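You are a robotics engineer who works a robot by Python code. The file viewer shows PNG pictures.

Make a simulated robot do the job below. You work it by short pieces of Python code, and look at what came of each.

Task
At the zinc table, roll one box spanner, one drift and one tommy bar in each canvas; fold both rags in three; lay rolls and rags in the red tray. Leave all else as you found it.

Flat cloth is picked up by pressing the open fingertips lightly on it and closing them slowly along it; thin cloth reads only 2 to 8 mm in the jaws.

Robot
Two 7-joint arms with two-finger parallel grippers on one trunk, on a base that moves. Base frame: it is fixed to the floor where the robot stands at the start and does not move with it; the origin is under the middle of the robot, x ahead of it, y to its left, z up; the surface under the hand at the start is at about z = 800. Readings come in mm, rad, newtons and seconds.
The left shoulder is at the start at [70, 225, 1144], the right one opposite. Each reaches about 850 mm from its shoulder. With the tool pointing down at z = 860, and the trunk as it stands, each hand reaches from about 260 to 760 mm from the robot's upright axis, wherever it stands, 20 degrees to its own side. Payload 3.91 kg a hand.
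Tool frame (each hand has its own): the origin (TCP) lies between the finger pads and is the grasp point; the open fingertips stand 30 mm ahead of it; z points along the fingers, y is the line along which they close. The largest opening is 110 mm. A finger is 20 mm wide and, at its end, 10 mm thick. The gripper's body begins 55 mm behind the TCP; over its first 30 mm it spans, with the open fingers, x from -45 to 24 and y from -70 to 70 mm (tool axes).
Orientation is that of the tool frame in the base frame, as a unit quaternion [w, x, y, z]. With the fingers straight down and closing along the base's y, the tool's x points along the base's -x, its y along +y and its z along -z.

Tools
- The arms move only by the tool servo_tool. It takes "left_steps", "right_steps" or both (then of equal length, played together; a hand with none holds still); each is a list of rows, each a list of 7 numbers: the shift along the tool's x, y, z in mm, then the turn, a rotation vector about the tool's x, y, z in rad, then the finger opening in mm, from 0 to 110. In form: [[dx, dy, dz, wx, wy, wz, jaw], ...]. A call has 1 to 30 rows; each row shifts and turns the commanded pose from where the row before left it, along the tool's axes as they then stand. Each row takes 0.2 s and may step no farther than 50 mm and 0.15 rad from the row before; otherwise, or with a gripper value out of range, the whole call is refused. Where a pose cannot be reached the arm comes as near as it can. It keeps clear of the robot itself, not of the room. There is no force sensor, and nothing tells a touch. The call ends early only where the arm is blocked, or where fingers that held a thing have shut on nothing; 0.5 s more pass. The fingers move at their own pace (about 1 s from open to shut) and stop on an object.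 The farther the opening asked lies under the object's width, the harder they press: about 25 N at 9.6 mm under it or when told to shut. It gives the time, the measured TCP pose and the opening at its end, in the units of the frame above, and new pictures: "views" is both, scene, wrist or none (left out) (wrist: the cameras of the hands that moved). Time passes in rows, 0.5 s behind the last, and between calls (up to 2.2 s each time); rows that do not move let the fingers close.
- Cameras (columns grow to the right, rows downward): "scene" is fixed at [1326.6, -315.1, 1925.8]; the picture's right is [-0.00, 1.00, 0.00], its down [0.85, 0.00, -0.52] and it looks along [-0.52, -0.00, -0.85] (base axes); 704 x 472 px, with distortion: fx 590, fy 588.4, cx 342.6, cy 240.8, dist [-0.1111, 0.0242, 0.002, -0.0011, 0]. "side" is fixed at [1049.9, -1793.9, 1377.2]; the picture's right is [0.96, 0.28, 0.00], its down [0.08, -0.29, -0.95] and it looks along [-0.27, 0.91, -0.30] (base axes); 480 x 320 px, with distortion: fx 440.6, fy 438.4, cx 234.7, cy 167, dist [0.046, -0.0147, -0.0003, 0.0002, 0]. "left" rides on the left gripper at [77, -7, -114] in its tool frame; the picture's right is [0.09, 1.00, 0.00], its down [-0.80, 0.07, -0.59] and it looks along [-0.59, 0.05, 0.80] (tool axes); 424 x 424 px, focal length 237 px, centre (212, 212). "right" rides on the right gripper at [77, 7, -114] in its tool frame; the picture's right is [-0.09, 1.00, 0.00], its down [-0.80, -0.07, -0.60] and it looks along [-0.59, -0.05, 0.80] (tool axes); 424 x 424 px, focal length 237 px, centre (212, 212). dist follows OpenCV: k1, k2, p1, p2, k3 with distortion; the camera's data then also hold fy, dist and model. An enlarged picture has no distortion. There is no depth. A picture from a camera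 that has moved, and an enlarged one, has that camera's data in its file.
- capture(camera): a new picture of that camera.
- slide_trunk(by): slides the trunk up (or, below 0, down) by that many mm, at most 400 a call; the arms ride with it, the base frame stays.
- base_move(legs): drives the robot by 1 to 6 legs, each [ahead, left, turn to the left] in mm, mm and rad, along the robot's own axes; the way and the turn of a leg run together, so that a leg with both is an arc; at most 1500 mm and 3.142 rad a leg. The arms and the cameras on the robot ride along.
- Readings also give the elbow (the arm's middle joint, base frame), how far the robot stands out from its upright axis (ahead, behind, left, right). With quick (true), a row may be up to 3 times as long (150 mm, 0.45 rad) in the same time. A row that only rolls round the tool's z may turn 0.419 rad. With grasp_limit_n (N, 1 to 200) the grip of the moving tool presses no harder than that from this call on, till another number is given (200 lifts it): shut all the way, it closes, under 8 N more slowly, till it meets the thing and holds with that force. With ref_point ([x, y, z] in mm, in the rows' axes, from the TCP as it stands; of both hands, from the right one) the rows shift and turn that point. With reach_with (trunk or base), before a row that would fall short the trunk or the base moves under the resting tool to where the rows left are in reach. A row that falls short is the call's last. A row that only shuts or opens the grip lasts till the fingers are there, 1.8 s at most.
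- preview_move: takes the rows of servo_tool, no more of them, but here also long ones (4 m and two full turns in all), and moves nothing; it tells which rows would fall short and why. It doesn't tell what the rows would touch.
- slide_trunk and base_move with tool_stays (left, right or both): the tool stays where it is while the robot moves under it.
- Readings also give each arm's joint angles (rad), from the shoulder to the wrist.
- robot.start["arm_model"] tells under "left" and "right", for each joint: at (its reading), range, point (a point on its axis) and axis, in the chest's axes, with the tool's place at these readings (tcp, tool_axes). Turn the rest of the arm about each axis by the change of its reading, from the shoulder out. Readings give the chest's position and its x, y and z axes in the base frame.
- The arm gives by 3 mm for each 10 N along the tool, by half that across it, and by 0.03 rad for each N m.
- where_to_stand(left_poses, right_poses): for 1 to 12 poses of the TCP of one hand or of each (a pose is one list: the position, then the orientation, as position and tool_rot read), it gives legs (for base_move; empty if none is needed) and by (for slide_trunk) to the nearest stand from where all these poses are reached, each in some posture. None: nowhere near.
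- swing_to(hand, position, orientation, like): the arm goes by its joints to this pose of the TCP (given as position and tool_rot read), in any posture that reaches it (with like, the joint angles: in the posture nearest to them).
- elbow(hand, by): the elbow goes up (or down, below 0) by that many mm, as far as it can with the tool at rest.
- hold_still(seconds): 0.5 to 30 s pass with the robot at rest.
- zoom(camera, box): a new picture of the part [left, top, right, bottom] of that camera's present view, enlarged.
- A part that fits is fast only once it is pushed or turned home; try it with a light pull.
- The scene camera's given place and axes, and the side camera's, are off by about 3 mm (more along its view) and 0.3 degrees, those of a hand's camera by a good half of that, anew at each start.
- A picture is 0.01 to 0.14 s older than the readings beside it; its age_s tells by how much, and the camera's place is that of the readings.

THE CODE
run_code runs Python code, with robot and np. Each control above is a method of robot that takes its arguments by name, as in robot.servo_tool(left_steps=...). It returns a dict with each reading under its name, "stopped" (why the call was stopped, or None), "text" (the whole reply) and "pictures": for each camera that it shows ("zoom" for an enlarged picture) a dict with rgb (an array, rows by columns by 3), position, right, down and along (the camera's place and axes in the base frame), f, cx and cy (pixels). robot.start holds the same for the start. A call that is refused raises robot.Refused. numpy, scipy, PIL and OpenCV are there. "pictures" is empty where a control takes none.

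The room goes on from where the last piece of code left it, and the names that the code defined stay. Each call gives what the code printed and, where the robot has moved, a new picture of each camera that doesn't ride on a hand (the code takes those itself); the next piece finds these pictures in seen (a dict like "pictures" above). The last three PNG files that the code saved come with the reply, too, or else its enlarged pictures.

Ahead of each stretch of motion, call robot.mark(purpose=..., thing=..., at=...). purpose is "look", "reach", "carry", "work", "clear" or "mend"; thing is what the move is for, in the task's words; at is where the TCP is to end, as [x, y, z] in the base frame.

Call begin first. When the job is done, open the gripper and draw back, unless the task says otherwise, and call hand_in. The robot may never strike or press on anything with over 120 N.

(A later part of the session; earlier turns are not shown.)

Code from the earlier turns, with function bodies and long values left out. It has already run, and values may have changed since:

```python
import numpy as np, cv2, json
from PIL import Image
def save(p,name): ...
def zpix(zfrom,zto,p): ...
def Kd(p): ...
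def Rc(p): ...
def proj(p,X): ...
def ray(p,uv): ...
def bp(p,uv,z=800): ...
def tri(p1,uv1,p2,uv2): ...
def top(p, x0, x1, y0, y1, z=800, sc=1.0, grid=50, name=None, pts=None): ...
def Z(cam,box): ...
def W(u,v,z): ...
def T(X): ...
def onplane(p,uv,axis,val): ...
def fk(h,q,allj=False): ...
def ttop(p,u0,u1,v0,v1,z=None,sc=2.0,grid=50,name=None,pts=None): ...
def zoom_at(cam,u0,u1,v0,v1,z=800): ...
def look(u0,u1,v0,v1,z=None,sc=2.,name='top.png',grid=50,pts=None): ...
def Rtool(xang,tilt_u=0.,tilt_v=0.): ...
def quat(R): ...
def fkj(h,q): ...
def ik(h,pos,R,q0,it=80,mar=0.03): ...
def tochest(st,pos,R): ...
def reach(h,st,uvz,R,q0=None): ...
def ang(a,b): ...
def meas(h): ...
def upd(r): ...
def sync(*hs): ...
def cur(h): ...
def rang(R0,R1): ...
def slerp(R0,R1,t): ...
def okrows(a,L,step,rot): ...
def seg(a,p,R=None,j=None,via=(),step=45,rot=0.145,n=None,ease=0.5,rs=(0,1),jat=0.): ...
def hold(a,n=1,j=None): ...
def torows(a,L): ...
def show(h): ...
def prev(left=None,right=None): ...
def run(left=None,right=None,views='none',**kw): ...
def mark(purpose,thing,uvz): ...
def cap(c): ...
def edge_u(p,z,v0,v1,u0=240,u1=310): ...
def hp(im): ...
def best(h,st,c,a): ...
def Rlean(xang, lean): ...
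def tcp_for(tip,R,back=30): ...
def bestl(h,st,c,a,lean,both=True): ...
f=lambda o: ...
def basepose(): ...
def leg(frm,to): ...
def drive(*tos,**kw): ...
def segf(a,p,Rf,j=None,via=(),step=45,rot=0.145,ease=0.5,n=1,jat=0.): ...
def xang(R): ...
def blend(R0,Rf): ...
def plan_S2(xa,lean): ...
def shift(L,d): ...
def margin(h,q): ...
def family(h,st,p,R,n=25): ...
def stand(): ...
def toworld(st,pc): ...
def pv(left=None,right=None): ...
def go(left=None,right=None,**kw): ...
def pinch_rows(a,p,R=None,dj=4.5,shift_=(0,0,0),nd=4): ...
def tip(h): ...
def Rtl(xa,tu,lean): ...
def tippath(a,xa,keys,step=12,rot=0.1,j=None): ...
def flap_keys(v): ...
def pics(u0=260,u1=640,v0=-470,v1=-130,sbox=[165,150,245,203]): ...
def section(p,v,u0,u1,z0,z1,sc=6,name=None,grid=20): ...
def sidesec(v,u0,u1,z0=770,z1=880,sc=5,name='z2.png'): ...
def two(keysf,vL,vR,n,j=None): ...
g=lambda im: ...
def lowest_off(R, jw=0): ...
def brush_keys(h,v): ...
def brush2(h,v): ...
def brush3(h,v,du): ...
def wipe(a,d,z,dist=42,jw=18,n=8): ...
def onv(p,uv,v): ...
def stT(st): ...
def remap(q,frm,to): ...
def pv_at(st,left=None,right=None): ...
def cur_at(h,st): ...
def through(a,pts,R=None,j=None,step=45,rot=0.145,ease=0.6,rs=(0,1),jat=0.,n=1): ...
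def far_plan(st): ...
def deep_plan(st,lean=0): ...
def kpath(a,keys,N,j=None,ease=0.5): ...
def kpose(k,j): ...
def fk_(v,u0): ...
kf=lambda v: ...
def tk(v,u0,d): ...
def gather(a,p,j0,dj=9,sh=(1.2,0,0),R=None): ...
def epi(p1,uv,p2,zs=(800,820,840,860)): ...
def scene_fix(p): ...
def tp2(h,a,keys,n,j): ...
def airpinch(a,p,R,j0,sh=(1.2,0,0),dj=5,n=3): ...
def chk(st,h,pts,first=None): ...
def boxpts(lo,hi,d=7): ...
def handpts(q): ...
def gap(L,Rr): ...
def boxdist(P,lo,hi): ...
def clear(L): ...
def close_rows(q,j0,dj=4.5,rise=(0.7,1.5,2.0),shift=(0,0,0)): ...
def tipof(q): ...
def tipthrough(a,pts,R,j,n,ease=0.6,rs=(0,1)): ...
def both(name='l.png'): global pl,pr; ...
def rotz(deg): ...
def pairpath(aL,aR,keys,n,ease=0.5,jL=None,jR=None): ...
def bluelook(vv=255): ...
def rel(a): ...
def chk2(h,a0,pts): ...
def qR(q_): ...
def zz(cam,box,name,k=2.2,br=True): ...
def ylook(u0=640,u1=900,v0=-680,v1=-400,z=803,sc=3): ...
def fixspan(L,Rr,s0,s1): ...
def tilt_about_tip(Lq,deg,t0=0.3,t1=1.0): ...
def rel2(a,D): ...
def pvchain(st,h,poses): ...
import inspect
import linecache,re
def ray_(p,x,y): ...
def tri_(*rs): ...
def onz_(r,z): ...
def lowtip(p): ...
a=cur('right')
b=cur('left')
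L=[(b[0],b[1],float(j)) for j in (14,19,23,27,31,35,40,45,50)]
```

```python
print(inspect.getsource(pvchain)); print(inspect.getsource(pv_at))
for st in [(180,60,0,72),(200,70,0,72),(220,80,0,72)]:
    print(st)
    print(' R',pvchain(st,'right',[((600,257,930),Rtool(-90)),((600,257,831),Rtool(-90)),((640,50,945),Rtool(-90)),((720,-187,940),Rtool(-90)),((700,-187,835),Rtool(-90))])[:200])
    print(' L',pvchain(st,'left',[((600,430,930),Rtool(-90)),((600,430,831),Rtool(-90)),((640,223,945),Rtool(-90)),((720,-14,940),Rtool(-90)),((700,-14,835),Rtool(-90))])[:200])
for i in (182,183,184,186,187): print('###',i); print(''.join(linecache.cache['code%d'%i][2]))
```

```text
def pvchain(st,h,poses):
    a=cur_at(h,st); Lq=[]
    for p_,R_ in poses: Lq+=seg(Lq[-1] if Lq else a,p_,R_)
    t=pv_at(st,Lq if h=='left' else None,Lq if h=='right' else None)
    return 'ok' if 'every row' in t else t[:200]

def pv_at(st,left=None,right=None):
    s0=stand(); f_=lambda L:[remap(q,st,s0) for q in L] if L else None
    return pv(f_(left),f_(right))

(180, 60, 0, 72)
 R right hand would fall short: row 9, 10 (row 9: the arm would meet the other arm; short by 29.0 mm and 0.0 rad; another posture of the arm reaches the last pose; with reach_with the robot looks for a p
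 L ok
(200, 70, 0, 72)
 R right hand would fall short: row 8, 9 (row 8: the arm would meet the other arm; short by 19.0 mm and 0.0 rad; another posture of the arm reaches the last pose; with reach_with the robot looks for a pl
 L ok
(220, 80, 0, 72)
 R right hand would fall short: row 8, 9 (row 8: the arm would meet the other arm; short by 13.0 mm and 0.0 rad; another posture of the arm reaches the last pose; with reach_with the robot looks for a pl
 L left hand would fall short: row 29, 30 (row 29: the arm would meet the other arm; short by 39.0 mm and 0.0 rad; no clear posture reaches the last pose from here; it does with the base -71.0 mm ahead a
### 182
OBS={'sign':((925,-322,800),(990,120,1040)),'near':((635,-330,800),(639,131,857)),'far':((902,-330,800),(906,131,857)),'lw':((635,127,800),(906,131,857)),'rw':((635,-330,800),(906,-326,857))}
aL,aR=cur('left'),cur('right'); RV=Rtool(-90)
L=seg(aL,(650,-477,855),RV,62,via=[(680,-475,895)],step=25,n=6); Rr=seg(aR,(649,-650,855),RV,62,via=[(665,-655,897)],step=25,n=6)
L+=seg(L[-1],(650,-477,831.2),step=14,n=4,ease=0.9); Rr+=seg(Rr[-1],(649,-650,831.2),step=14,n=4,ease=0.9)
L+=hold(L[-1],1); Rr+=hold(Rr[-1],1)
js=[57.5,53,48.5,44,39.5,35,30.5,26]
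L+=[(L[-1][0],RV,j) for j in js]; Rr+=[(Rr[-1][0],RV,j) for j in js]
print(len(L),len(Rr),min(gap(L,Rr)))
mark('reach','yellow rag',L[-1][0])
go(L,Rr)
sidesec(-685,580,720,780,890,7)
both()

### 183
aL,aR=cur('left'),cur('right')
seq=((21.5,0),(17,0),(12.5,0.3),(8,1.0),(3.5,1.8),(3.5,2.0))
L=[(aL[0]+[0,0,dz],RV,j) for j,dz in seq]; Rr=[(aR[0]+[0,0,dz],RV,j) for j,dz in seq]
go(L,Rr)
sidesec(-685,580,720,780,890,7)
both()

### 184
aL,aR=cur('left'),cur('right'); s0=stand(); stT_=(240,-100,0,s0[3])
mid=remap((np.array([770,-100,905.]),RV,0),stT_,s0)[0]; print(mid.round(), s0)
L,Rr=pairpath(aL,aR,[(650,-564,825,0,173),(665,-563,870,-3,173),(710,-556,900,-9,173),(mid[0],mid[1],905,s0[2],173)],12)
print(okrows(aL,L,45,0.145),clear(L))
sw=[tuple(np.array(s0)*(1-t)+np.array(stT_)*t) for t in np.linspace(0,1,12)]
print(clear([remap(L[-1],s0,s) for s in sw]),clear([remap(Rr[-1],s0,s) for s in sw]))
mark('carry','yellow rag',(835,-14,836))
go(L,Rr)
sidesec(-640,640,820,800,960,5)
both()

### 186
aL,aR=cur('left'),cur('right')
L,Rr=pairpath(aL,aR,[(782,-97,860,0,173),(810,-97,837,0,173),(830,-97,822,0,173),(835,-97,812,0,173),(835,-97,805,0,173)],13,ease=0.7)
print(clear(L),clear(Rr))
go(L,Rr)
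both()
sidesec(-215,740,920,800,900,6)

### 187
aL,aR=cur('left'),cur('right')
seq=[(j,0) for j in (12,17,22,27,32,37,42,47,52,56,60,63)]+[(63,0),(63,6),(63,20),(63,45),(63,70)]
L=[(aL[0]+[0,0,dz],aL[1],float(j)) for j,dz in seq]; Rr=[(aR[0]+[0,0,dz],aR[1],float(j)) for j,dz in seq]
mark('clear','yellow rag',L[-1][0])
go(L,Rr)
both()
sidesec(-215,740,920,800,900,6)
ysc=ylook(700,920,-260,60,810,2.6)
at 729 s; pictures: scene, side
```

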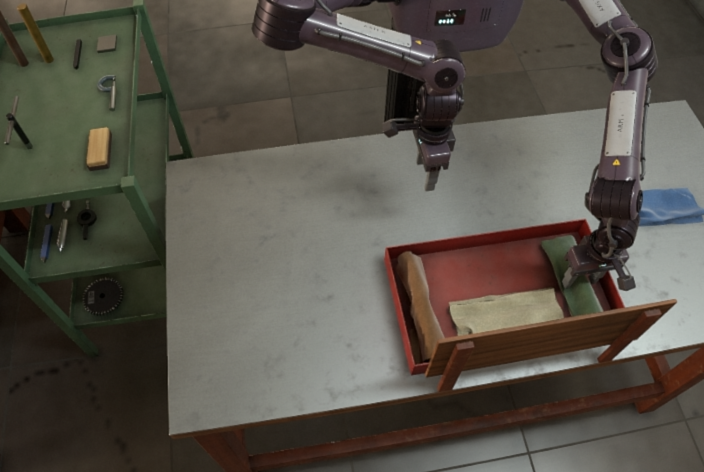

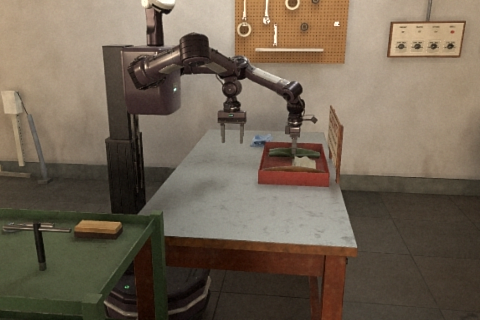

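```python
RV=Rtool(-90); s0=stand(); print(s0)
def chain2(st):
    keys=[(600,343.5,930),(600,343.5,880),(600,343.5,831),(610,300,930),(650,130,945),(700,0,945),(722,-100,935),(710,-100,880),(700,-100,835)]
    L=[];Rr=[]
    bl=cur('left'); br=cur('right')
    L.append((bl[0]+[0,0,90],bl[1],50)); Rr.append(br)
    first=True; prev=None
    for kx in keys:
        ql=remap((np.array(kx)+[0,86.5,0],RV,62),st,s0); qr=remap((np.array(kx)-[0,86.5,0],RV,62),st,s0)
        n=4 if first else 2
        for t in np.arange(1,n+1)/n:
            p0l,p0r=(L[-1],Rr[-1]) if t==1/n else (p0l,p0r)
            L.append((p0l[0]*(1-t)+ql[0]*t,slerp(p0l[1],ql[1],t),62)); Rr.append((p0r[0]*(1-t)+qr[0]*t,slerp(p0r[1],qr[1],t),62))
        first=False
    return pv(L,Rr)[:330]
for st in [(180,60,0,s0[3]),(210,70,0,s0[3]),(230,90,0,s0[3]),(230,110,0,s0[3])]:
    print(st,chain2(st))
```

```text
(np.float64(126.2), np.float64(-97.8), np.float64(-0.11), np.float64(71.79999999999995))
(180, 60, 0, np.float64(71.79999999999995)) right hand would fall short: row 5, 6, 7, 8, 9, 10 (row 5: the arm would meet the robot's body; short by 31.0 mm and 0.0 rad; another posture of the arm reaches the last pose; with reach_with the robot looks for a place from which the rows are in reach)
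(210, 70, 0, np.float64(71.79999999999995)) right hand would fall short: row 5, 6, 7, 8, 9, 10 (row 5: the arm would meet the robot's body; short by 15.0 mm and 0.0 rad; another posture of the arm reaches the last pose; with reach_with the robot looks for a place from which the rows are in reach)
(230, 90, 0, np.float64(71.79999999999995)) every row is in reach
(230, 110, 0, np.float64(71.79999999999995)) every row is in reach
at 729 s; pictures: scene, side
```

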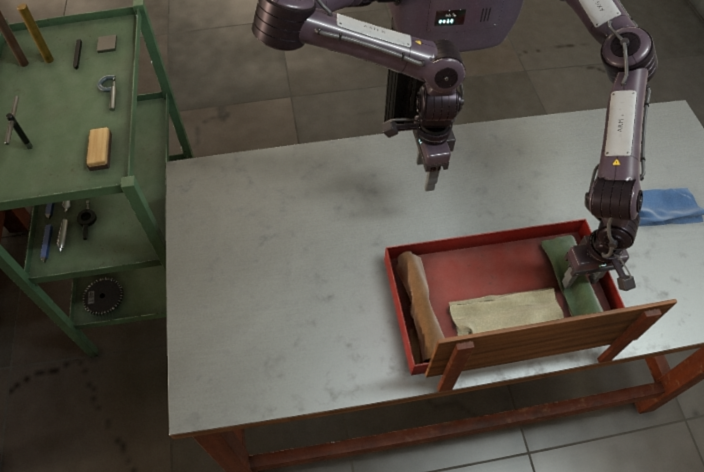

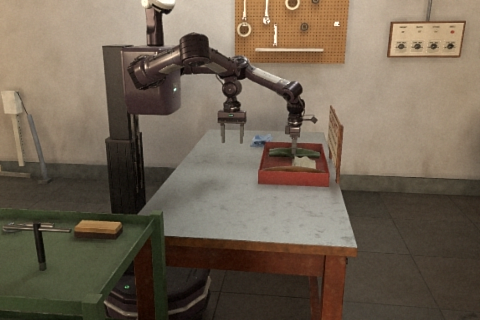

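```python
stB=(230,100,0,s0[3])
b=cur('left'); a=cur('right')
ql=remap((np.array([597,430,935.]),RV,62),stB,s0); qr=remap((np.array([597,257,935.]),RV,62),stB,s0)
L=through(b,[(772,70,895),(745,82,945),(620,170,950),ql[0]],ql[1],62,n=20,ease=0.6,rs=(0.22,1),jat=0.3)
R_=seg(a,qr[0],qr[1],62,n=20,ease=0.8)
print(len(L),min(gap(L,R_)),clear(L),clear(R_))
r=go(left=L,right=R_)
mark('reach','blue rag',(597,430,831))
r=drive((230,100,0))
both()
ylook(520,700,190,500,z=806,sc=4.2)
zz('scene',[380,200,640,390],'z1.png',k=1.9)
```

```text
20 21 {'sign': 47, 'near': 62, 'far': 102, 'lw': 19, 'rw': 331} {'sign': 335, 'near': 104, 'far': 347, 'lw': 123, 'rw': 142}
left uvz [492.7 231.3 935.2] err [-1.2 -0.2  0.2] rerr 0.007 w 62.3 q [ 2.21  1.32 -2.34  2.19 -1.37  0.04 -2.33]
right uvz [494.1  59.2 934.8] err [ 0.6  0.7 -0.2] rerr 0.004 w 61.6 q [ 1.82 -0.28 -1.85  1.45 -1.25  0.27  1.74]
base (np.float64(228.0), np.float64(107.6), np.float64(-0.11)) None
left uvz [594.9 436.  934.8] err [0. 0. 0.] rerr 0.000 w 62.3 q [ 2.21  1.32 -2.34  2.19 -1.37  0.04 -2.33]
right uvz [597.  263.5 934.8] err [0. 0. 0.] rerr 0.000 w 61.6 q [ 1.82 -0.28 -1.85  1.45 -1.25  0.27  1.74]
at 736 s; pictures: scene, side, l.png, top.png, z1.png
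```

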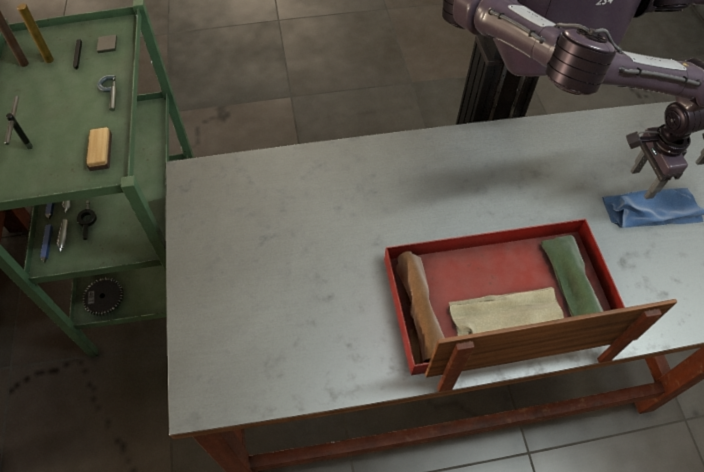

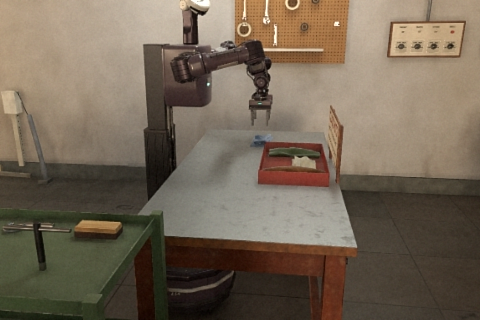

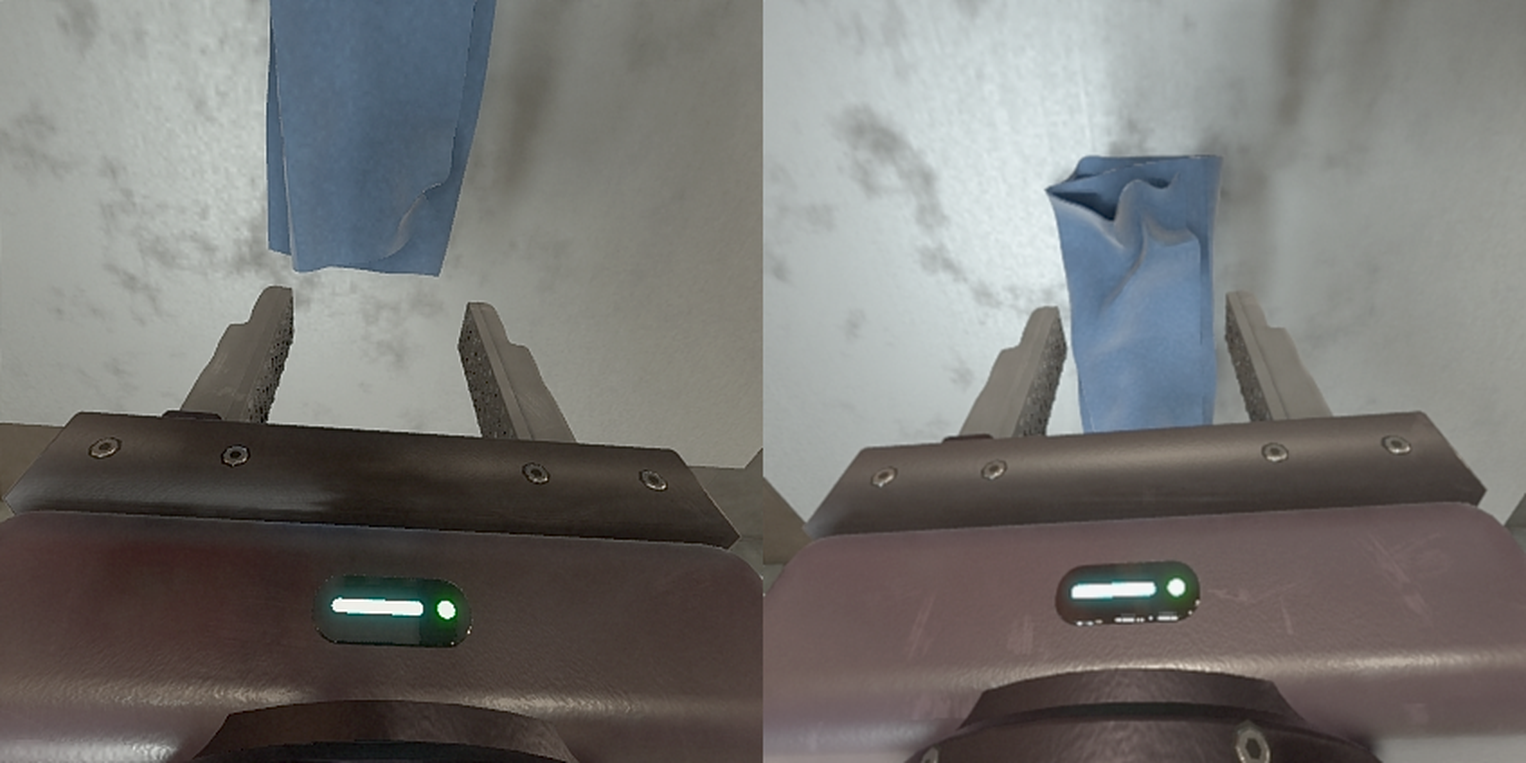

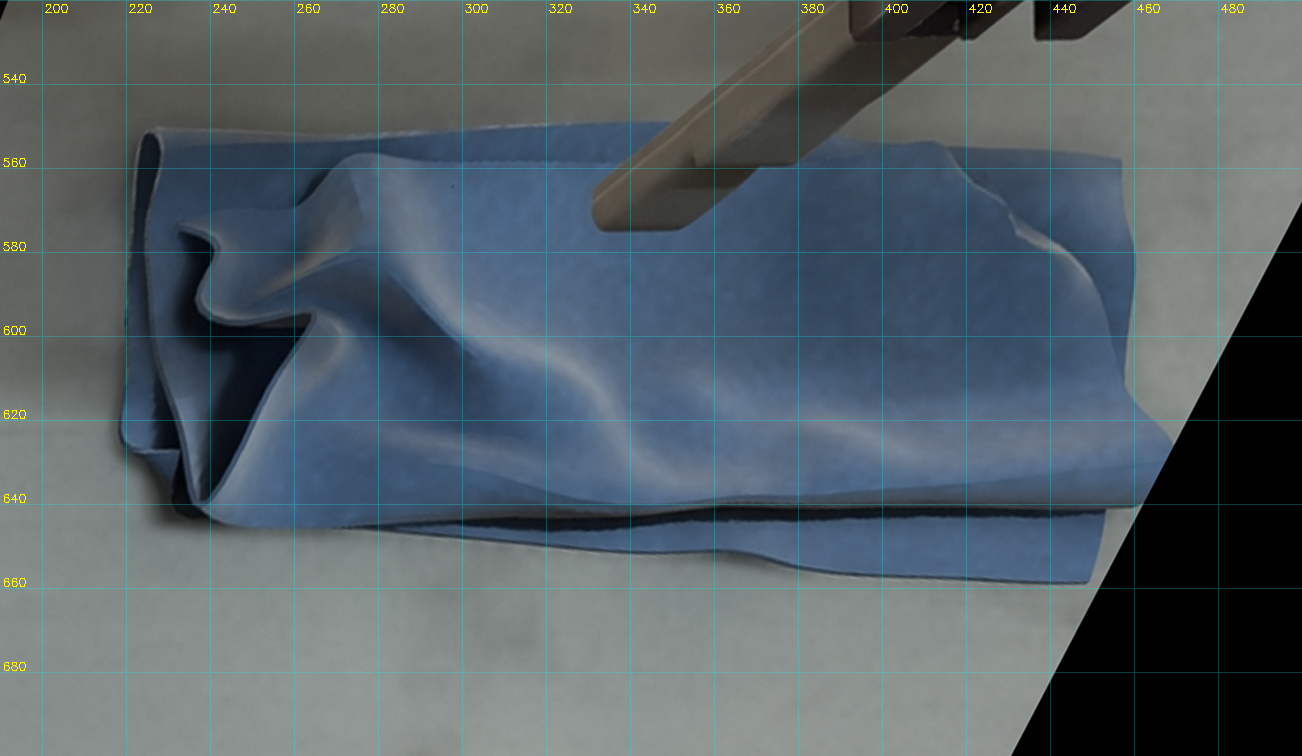

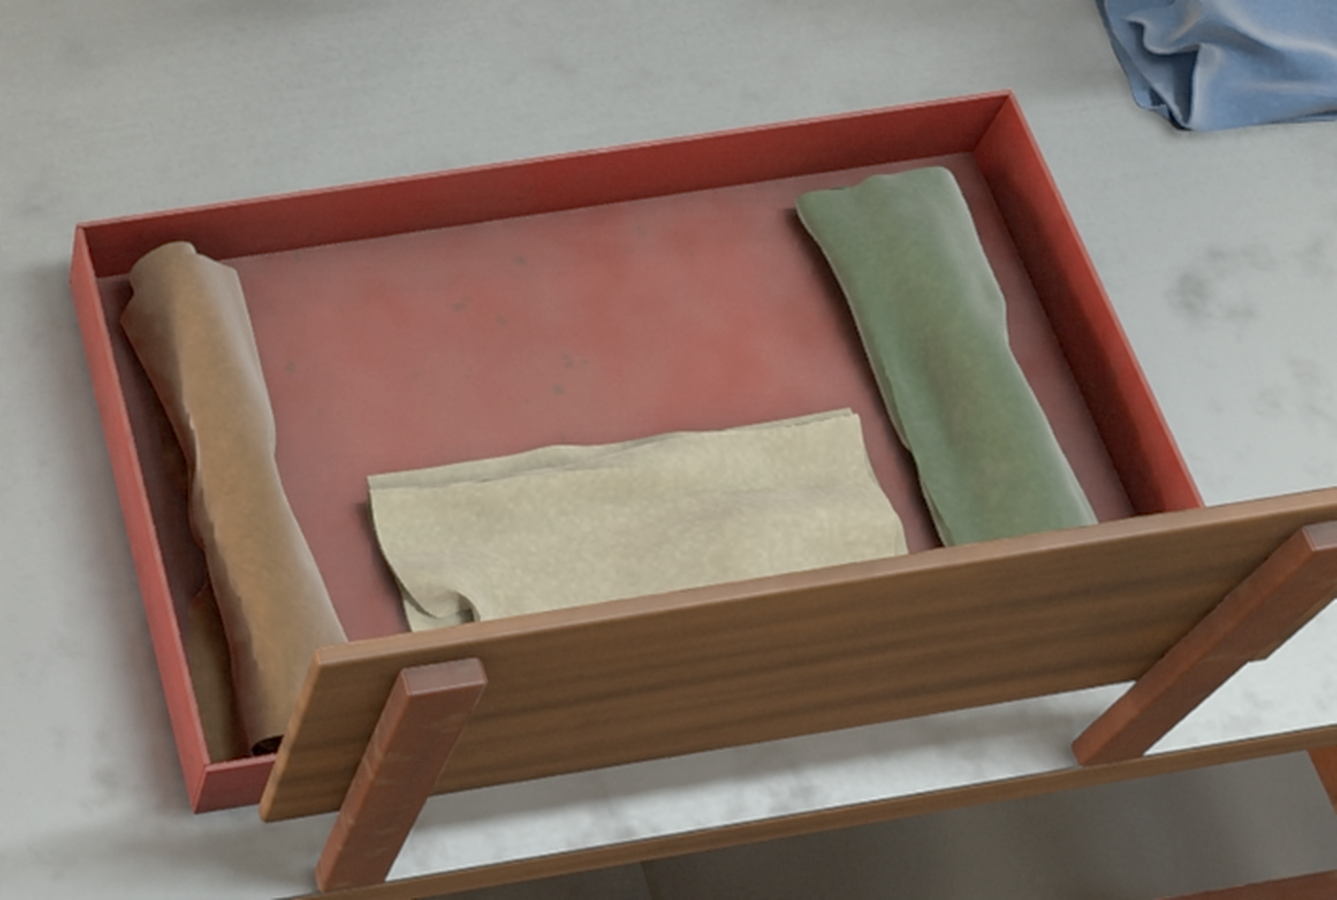

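```python
zr=zz('right',[140,70,280,200],'z1.png',k=2.2)
sidesec(230,535,680,785,880,9,'z2.png')
a_=ttop(cap('right'),535,680,200,345,806,4.6,20,'t1.png'); b_=ttop(cap('left'),535,680,345,490,806,4.6,20,'t2.png')
Image.fromarray(g(np.hstack([np.array(Image.open('t1.png').convert('RGB')),np.array(Image.open('t2.png').convert('RGB'))]))).save('top.png')
zz('right',[140,70,280,200],'z1.png',k=2.2); sidesec(230,535,680,785,880,9,'z2.png'); Image.open('top.png').save('top.png')
```

```text
at 736 s; pictures: z1.png, z2.png, top.png
```

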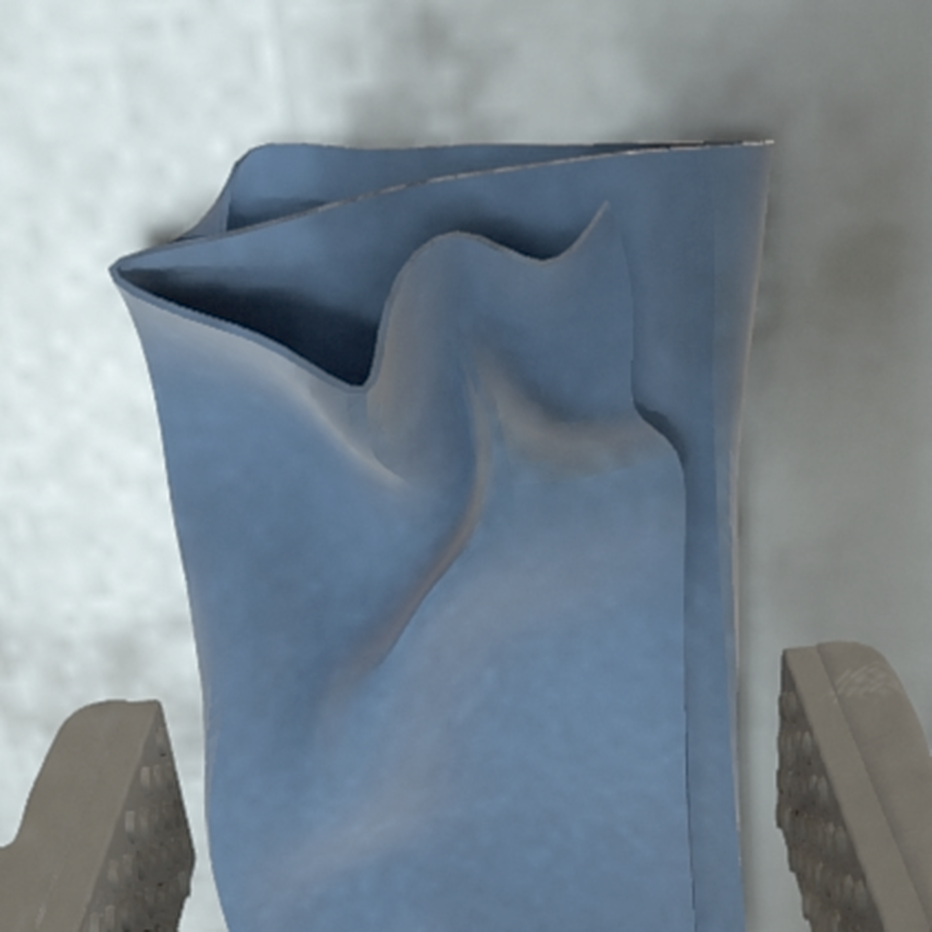

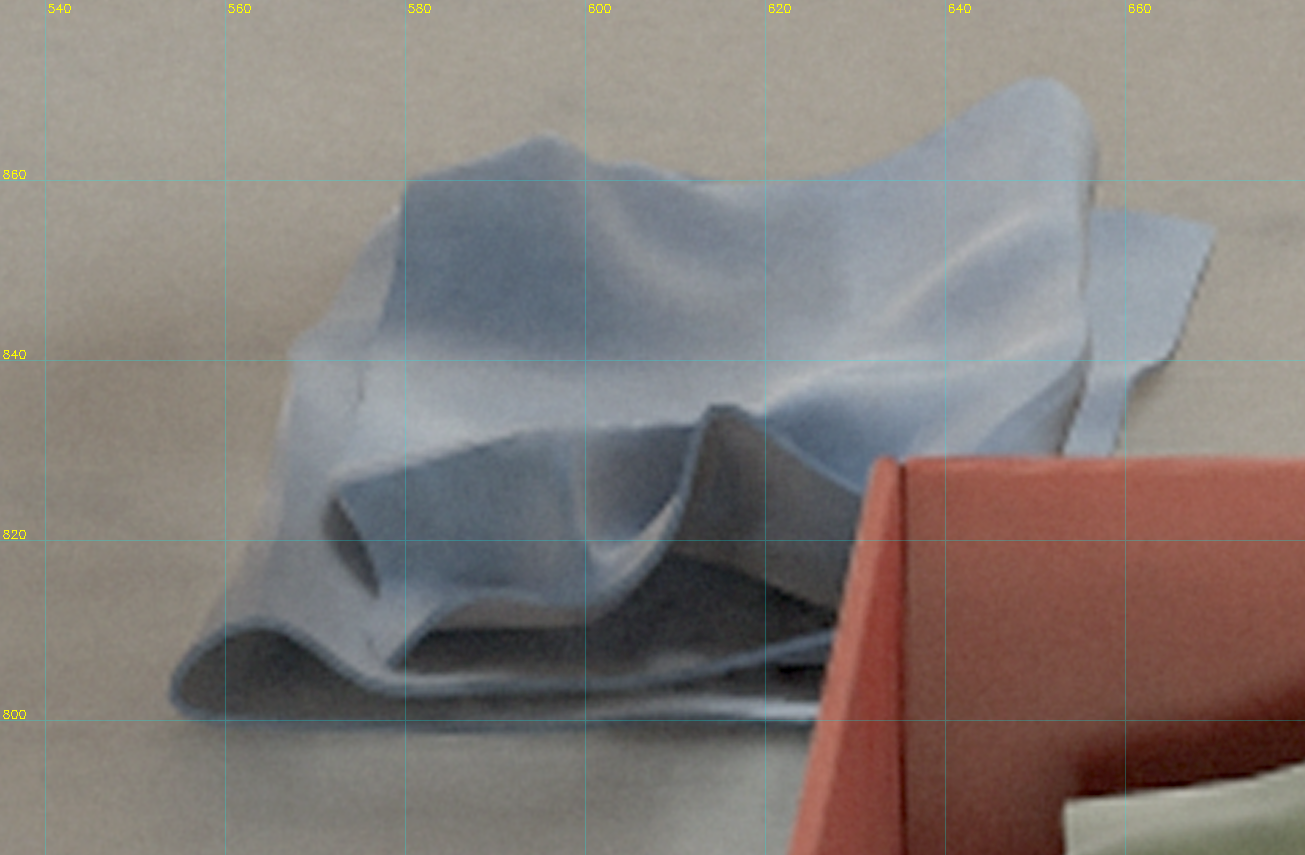

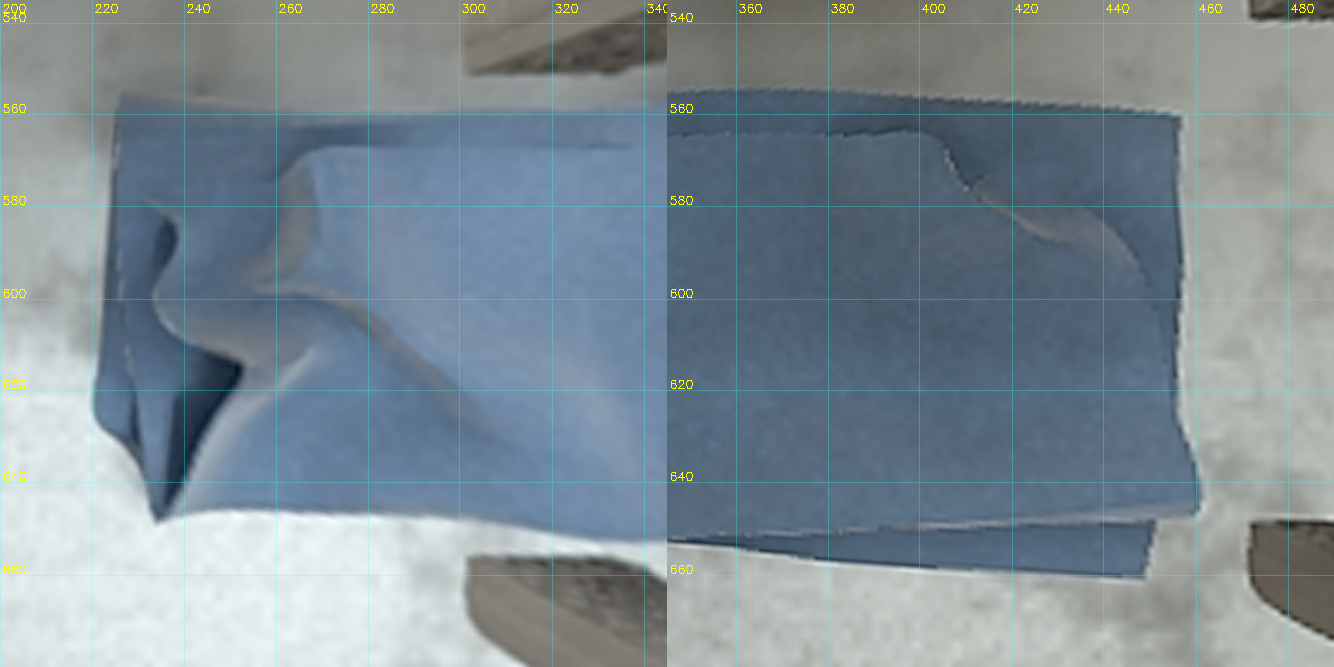

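```python
b=cur('left'); a=cur('right')
L=seg(b,(609.5,429,831.2),RV,50,via=[(609.5,429,880)],n=10,ease=0.9); Rr=seg(a,(605,265,831.2),RV,55,via=[(605,265,880)],n=10,ease=0.9)
L+=hold(L[-1],1); Rr+=hold(Rr[-1],1)
ql,qr=L[-1],Rr[-1]
jl=np.linspace(50,12.5,10)[1:]; jr=np.linspace(55,12.5,10)[1:]
L+=[(ql[0],RV,float(j)) for j in jl]; Rr+=[(qr[0],RV,float(j)) for j in jr]
for j,dz in ((8,1.0),(3.5,1.8),(3.5,2.0)):
    L.append((ql[0]+[0,0,dz],RV,j)); Rr.append((qr[0]+[0,0,dz],RV,j))
print(len(L),min(gap(L,Rr)),clear(Rr))
assert min(gap(L,Rr))>10
r=go(L,Rr)
sidesec(230,535,680,785,880,9,'z2.png')
both()
ylook(520,700,190,500,z=806,sc=4.2)
```

```text
23 14 {'sign': 277, 'near': 75, 'far': 253, 'lw': 75, 'rw': 490}
left uvz [610.  428.8 833.8] err [ 0.5 -0.2  0.6] rerr 0.005 w 4.8 q [ 1.71  1.21 -2.15  2.   -1.14 -0.14 -2.4 ]
right uvz [605.5 265.  833.7] err [0.5 0.  0.5] rerr 0.004 w 6.1 q [ 1.61 -0.35 -2.03  1.3  -1.12  0.16  1.68]
at 743 s; pictures: scene, side, z2.png, l.png, top.png
```

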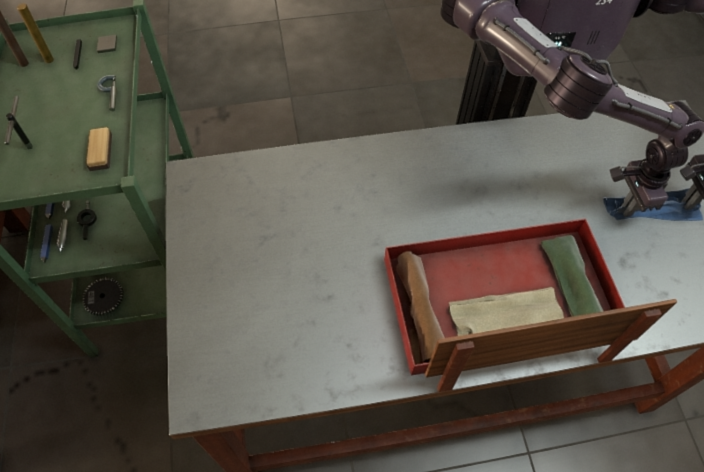

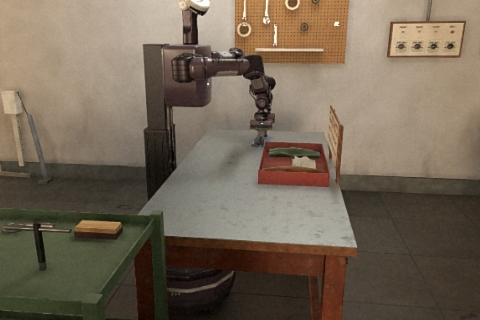

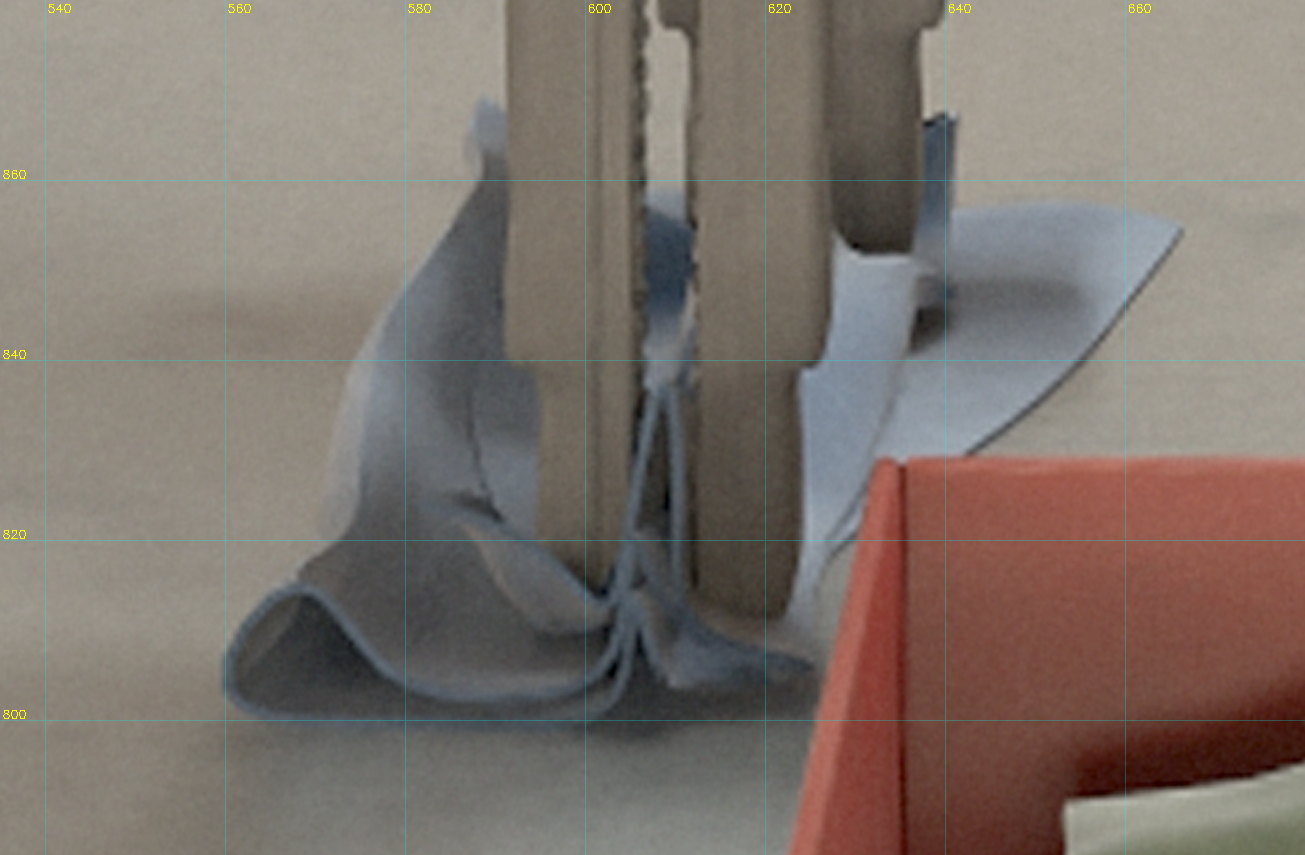

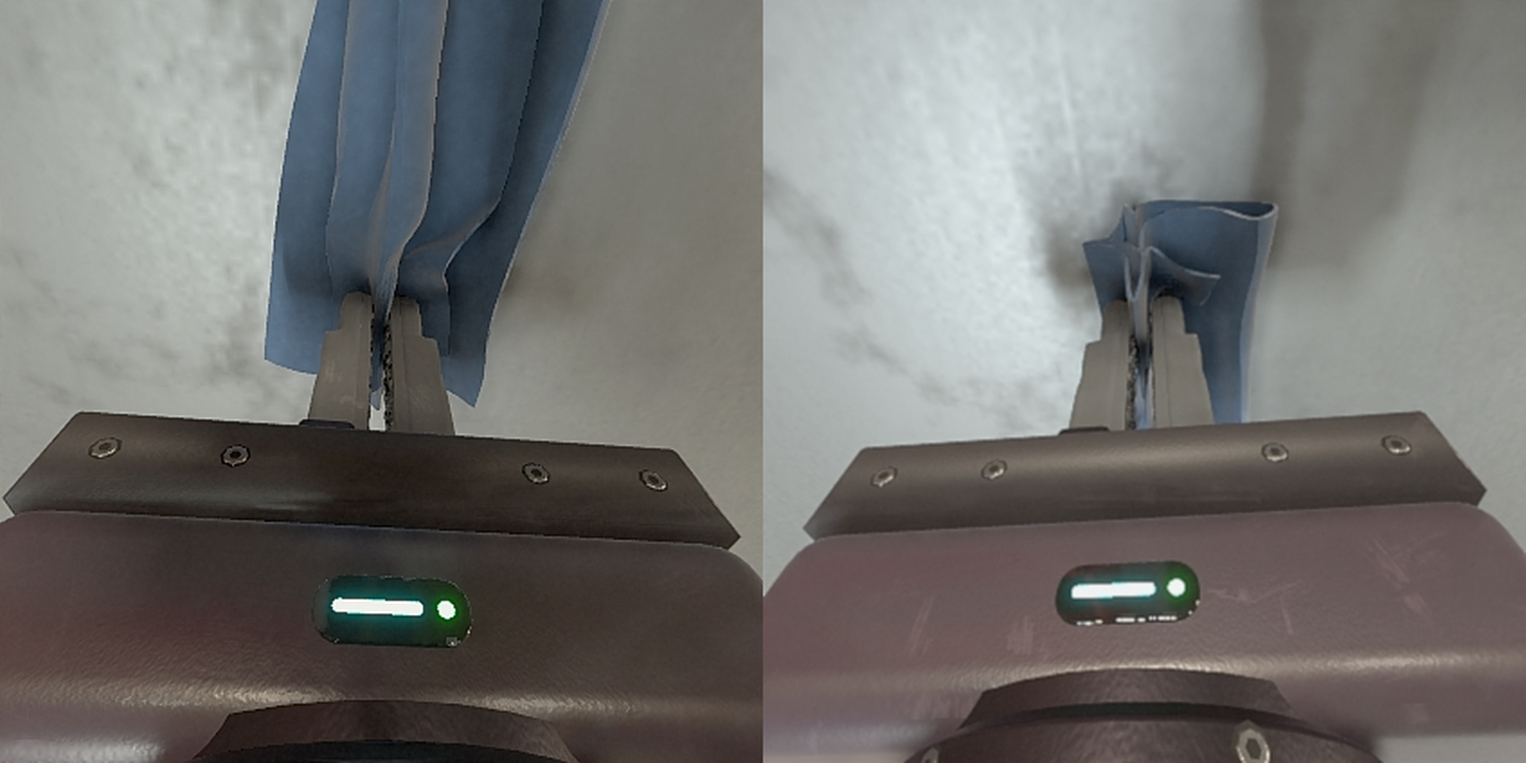

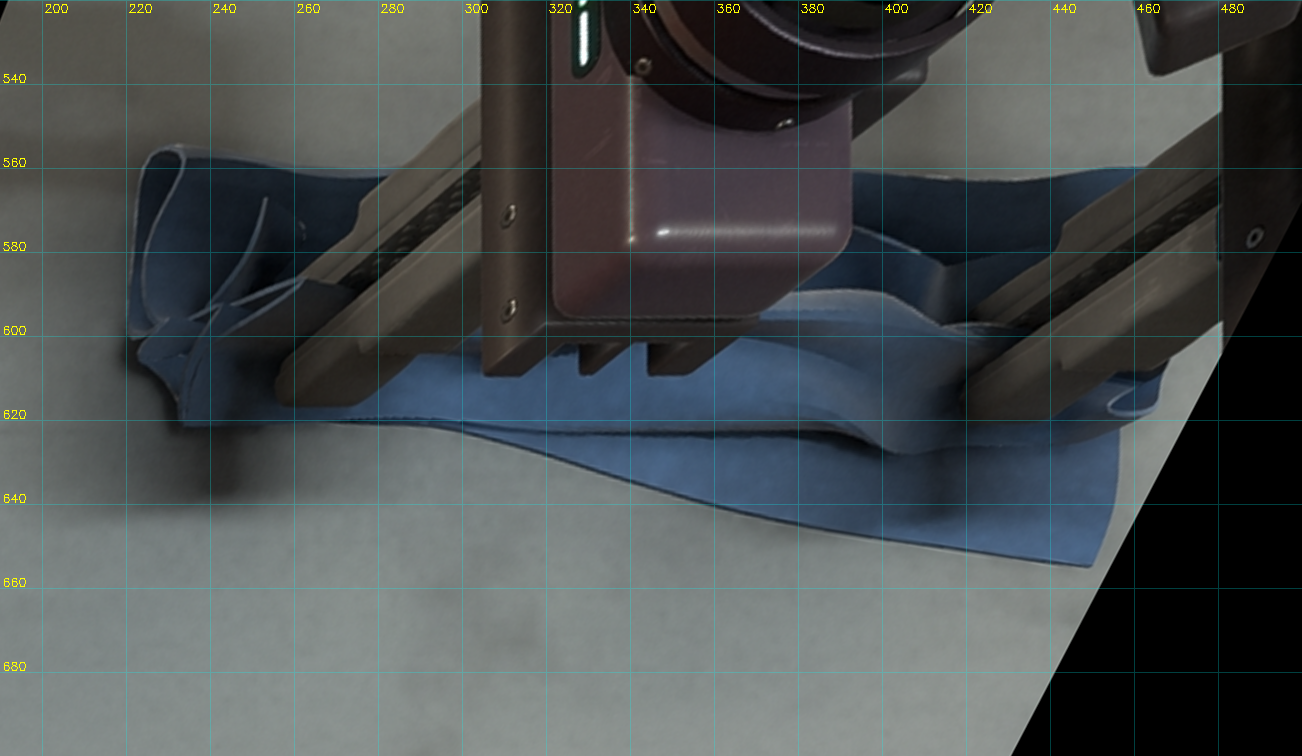

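```python
b=cur('left')
mark('mend','blue rag',(610,429,833))
p=b[0]
L=[(p+[0,0,1],RV,11.),(p+[3,0,6],RV,17.),(p+[7,0,11],RV,25.),(p+[11.5,0,12],RV,34.),(p+[13,0,11],RV,37.)]
r=go(left=L)
zl=zz('left',[120,90,300,245],'z1.png',k=2.2)
ylook(520,700,300,500,z=804,sc=5)
```

```text
left uvz [622.5 429.2 844.4] err [-0.   0.2  0.2] rerr 0.003 w 36.9 q [ 1.72  1.2  -2.13  1.98 -1.16 -0.11 -2.4 ]
at 745 s; pictures: scene, side, z1.png, top.png
```

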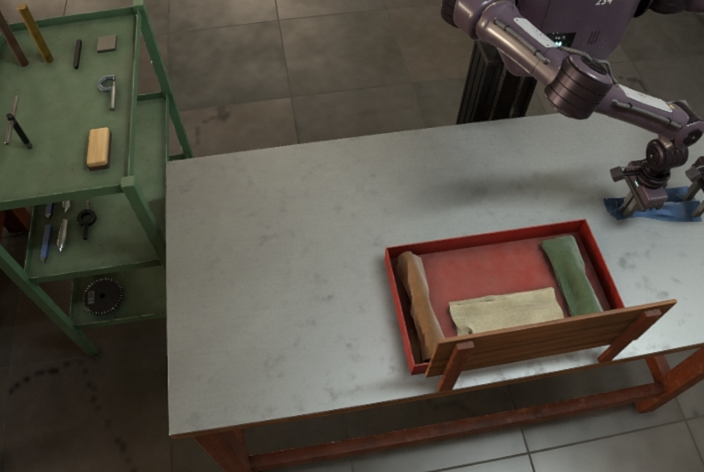

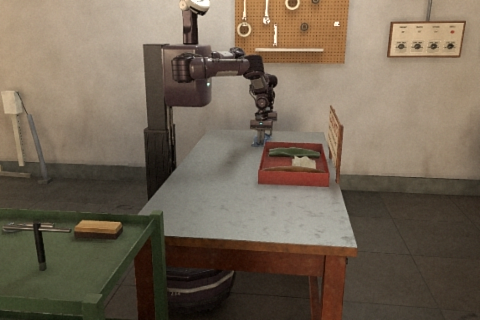

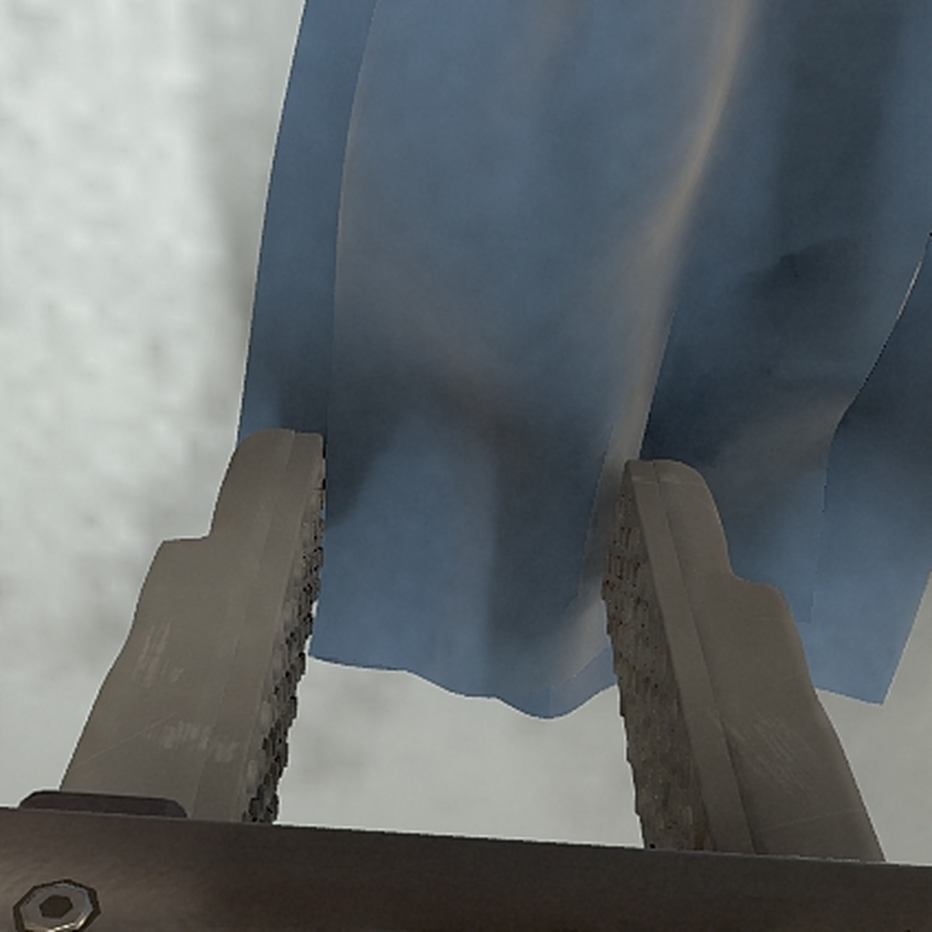

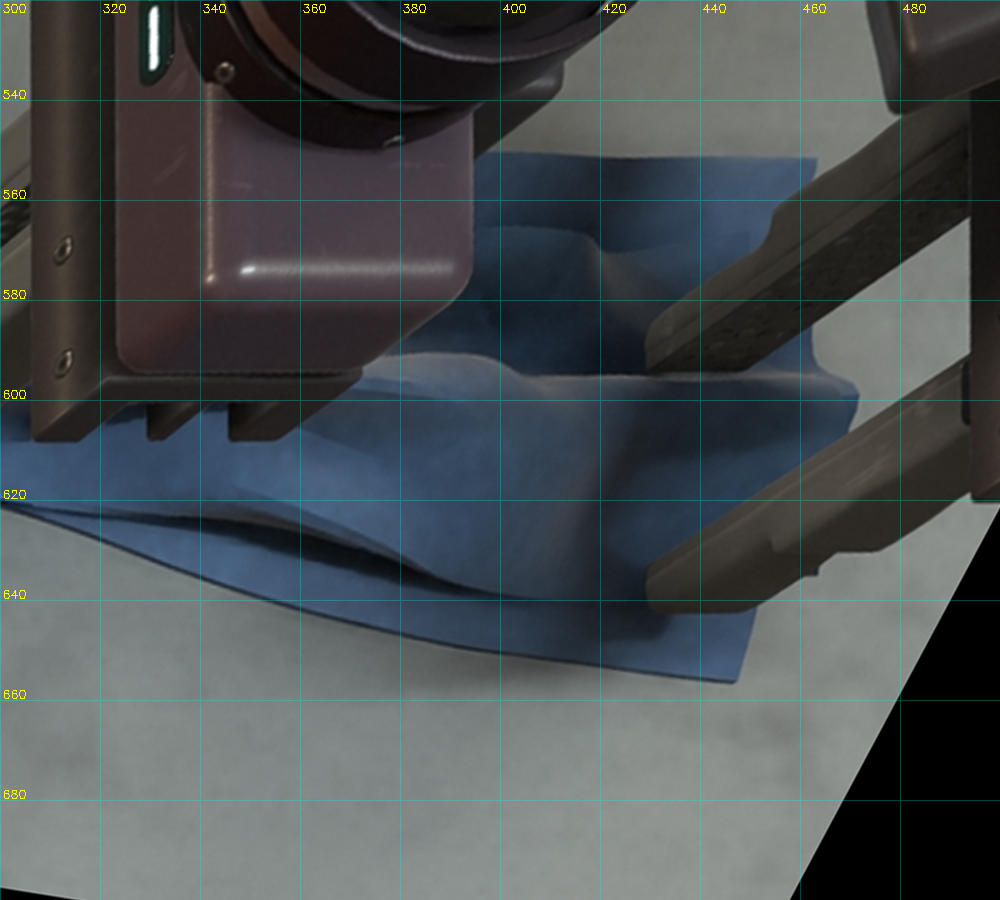

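```python
import linecache, inspect
ks=[k for k in linecache.cache if k.startswith('code')]
ks=sorted(ks,key=lambda s:int(s[4:]) if s[4:].isdigit() else -1)
print(ks[-5:])
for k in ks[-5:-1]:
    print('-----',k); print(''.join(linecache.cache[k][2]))
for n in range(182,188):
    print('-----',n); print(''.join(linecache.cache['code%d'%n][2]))
both()
```

```text
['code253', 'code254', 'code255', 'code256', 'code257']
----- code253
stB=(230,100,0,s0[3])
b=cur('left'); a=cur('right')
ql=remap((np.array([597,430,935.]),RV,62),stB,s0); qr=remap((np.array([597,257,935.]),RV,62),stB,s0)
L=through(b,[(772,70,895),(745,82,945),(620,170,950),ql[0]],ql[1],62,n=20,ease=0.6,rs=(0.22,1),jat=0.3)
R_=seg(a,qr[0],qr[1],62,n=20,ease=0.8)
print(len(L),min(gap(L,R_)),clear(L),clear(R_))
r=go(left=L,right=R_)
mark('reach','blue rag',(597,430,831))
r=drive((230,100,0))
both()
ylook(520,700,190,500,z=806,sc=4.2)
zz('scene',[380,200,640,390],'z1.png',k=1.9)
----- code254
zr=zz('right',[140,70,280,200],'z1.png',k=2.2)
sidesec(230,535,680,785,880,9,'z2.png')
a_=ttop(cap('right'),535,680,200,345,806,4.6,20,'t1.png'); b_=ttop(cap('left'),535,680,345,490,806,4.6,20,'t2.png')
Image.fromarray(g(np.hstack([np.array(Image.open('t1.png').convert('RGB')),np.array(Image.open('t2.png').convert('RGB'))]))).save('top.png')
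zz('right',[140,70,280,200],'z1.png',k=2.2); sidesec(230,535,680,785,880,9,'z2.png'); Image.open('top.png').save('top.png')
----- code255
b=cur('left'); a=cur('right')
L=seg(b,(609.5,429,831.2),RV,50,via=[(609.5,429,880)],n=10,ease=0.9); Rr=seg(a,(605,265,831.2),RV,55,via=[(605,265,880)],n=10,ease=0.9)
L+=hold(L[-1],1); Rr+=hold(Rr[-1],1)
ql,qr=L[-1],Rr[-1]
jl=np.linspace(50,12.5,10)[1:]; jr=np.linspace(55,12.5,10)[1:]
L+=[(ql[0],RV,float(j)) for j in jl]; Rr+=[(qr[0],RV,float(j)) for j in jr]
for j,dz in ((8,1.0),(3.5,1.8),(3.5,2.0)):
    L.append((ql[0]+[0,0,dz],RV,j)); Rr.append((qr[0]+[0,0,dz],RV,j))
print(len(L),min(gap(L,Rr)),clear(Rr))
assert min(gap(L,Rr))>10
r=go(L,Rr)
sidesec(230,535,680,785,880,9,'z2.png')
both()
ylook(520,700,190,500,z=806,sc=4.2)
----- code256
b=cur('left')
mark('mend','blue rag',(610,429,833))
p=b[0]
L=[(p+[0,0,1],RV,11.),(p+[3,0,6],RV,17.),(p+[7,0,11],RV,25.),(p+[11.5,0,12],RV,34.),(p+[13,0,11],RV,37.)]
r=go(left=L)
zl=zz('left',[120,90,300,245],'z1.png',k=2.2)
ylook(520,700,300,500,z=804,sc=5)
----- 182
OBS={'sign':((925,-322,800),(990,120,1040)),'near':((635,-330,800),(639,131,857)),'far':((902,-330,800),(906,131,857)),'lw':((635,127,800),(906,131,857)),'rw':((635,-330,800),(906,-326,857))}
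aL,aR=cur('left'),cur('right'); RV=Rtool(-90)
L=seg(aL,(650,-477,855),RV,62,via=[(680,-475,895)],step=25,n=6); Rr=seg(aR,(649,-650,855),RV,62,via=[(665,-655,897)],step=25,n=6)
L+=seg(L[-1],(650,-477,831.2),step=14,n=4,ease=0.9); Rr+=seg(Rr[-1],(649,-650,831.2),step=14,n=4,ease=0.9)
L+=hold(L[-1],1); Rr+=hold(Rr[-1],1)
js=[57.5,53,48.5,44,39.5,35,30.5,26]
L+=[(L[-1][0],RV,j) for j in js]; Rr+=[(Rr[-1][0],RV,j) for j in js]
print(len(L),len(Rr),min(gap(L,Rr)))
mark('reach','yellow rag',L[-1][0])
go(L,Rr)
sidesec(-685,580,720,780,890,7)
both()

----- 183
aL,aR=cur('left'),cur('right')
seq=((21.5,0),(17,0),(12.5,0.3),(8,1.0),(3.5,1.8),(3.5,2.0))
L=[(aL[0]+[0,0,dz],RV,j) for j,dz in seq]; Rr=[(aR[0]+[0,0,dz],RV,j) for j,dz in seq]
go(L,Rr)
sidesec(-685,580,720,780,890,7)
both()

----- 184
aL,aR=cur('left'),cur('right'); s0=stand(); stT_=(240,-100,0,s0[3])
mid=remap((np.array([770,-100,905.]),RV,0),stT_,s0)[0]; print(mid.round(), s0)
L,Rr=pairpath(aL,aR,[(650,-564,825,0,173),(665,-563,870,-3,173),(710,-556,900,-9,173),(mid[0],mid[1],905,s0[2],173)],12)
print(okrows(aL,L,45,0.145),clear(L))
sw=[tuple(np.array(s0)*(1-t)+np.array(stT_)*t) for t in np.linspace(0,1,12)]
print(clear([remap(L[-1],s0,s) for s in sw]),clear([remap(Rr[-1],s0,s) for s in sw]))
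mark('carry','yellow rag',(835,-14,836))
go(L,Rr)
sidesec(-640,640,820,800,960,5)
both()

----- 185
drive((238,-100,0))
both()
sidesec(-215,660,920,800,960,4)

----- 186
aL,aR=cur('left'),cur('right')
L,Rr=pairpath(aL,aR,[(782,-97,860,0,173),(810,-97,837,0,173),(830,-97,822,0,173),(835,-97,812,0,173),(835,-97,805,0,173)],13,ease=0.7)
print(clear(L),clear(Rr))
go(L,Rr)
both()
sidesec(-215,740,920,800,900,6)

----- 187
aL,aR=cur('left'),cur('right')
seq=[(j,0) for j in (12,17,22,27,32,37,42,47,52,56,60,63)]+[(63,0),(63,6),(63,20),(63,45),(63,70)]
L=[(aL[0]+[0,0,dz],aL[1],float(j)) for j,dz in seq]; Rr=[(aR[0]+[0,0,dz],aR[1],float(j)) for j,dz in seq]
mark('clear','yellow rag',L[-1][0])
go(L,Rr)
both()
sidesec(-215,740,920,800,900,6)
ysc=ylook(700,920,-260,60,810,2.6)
at 745 s; pictures: l.png
```

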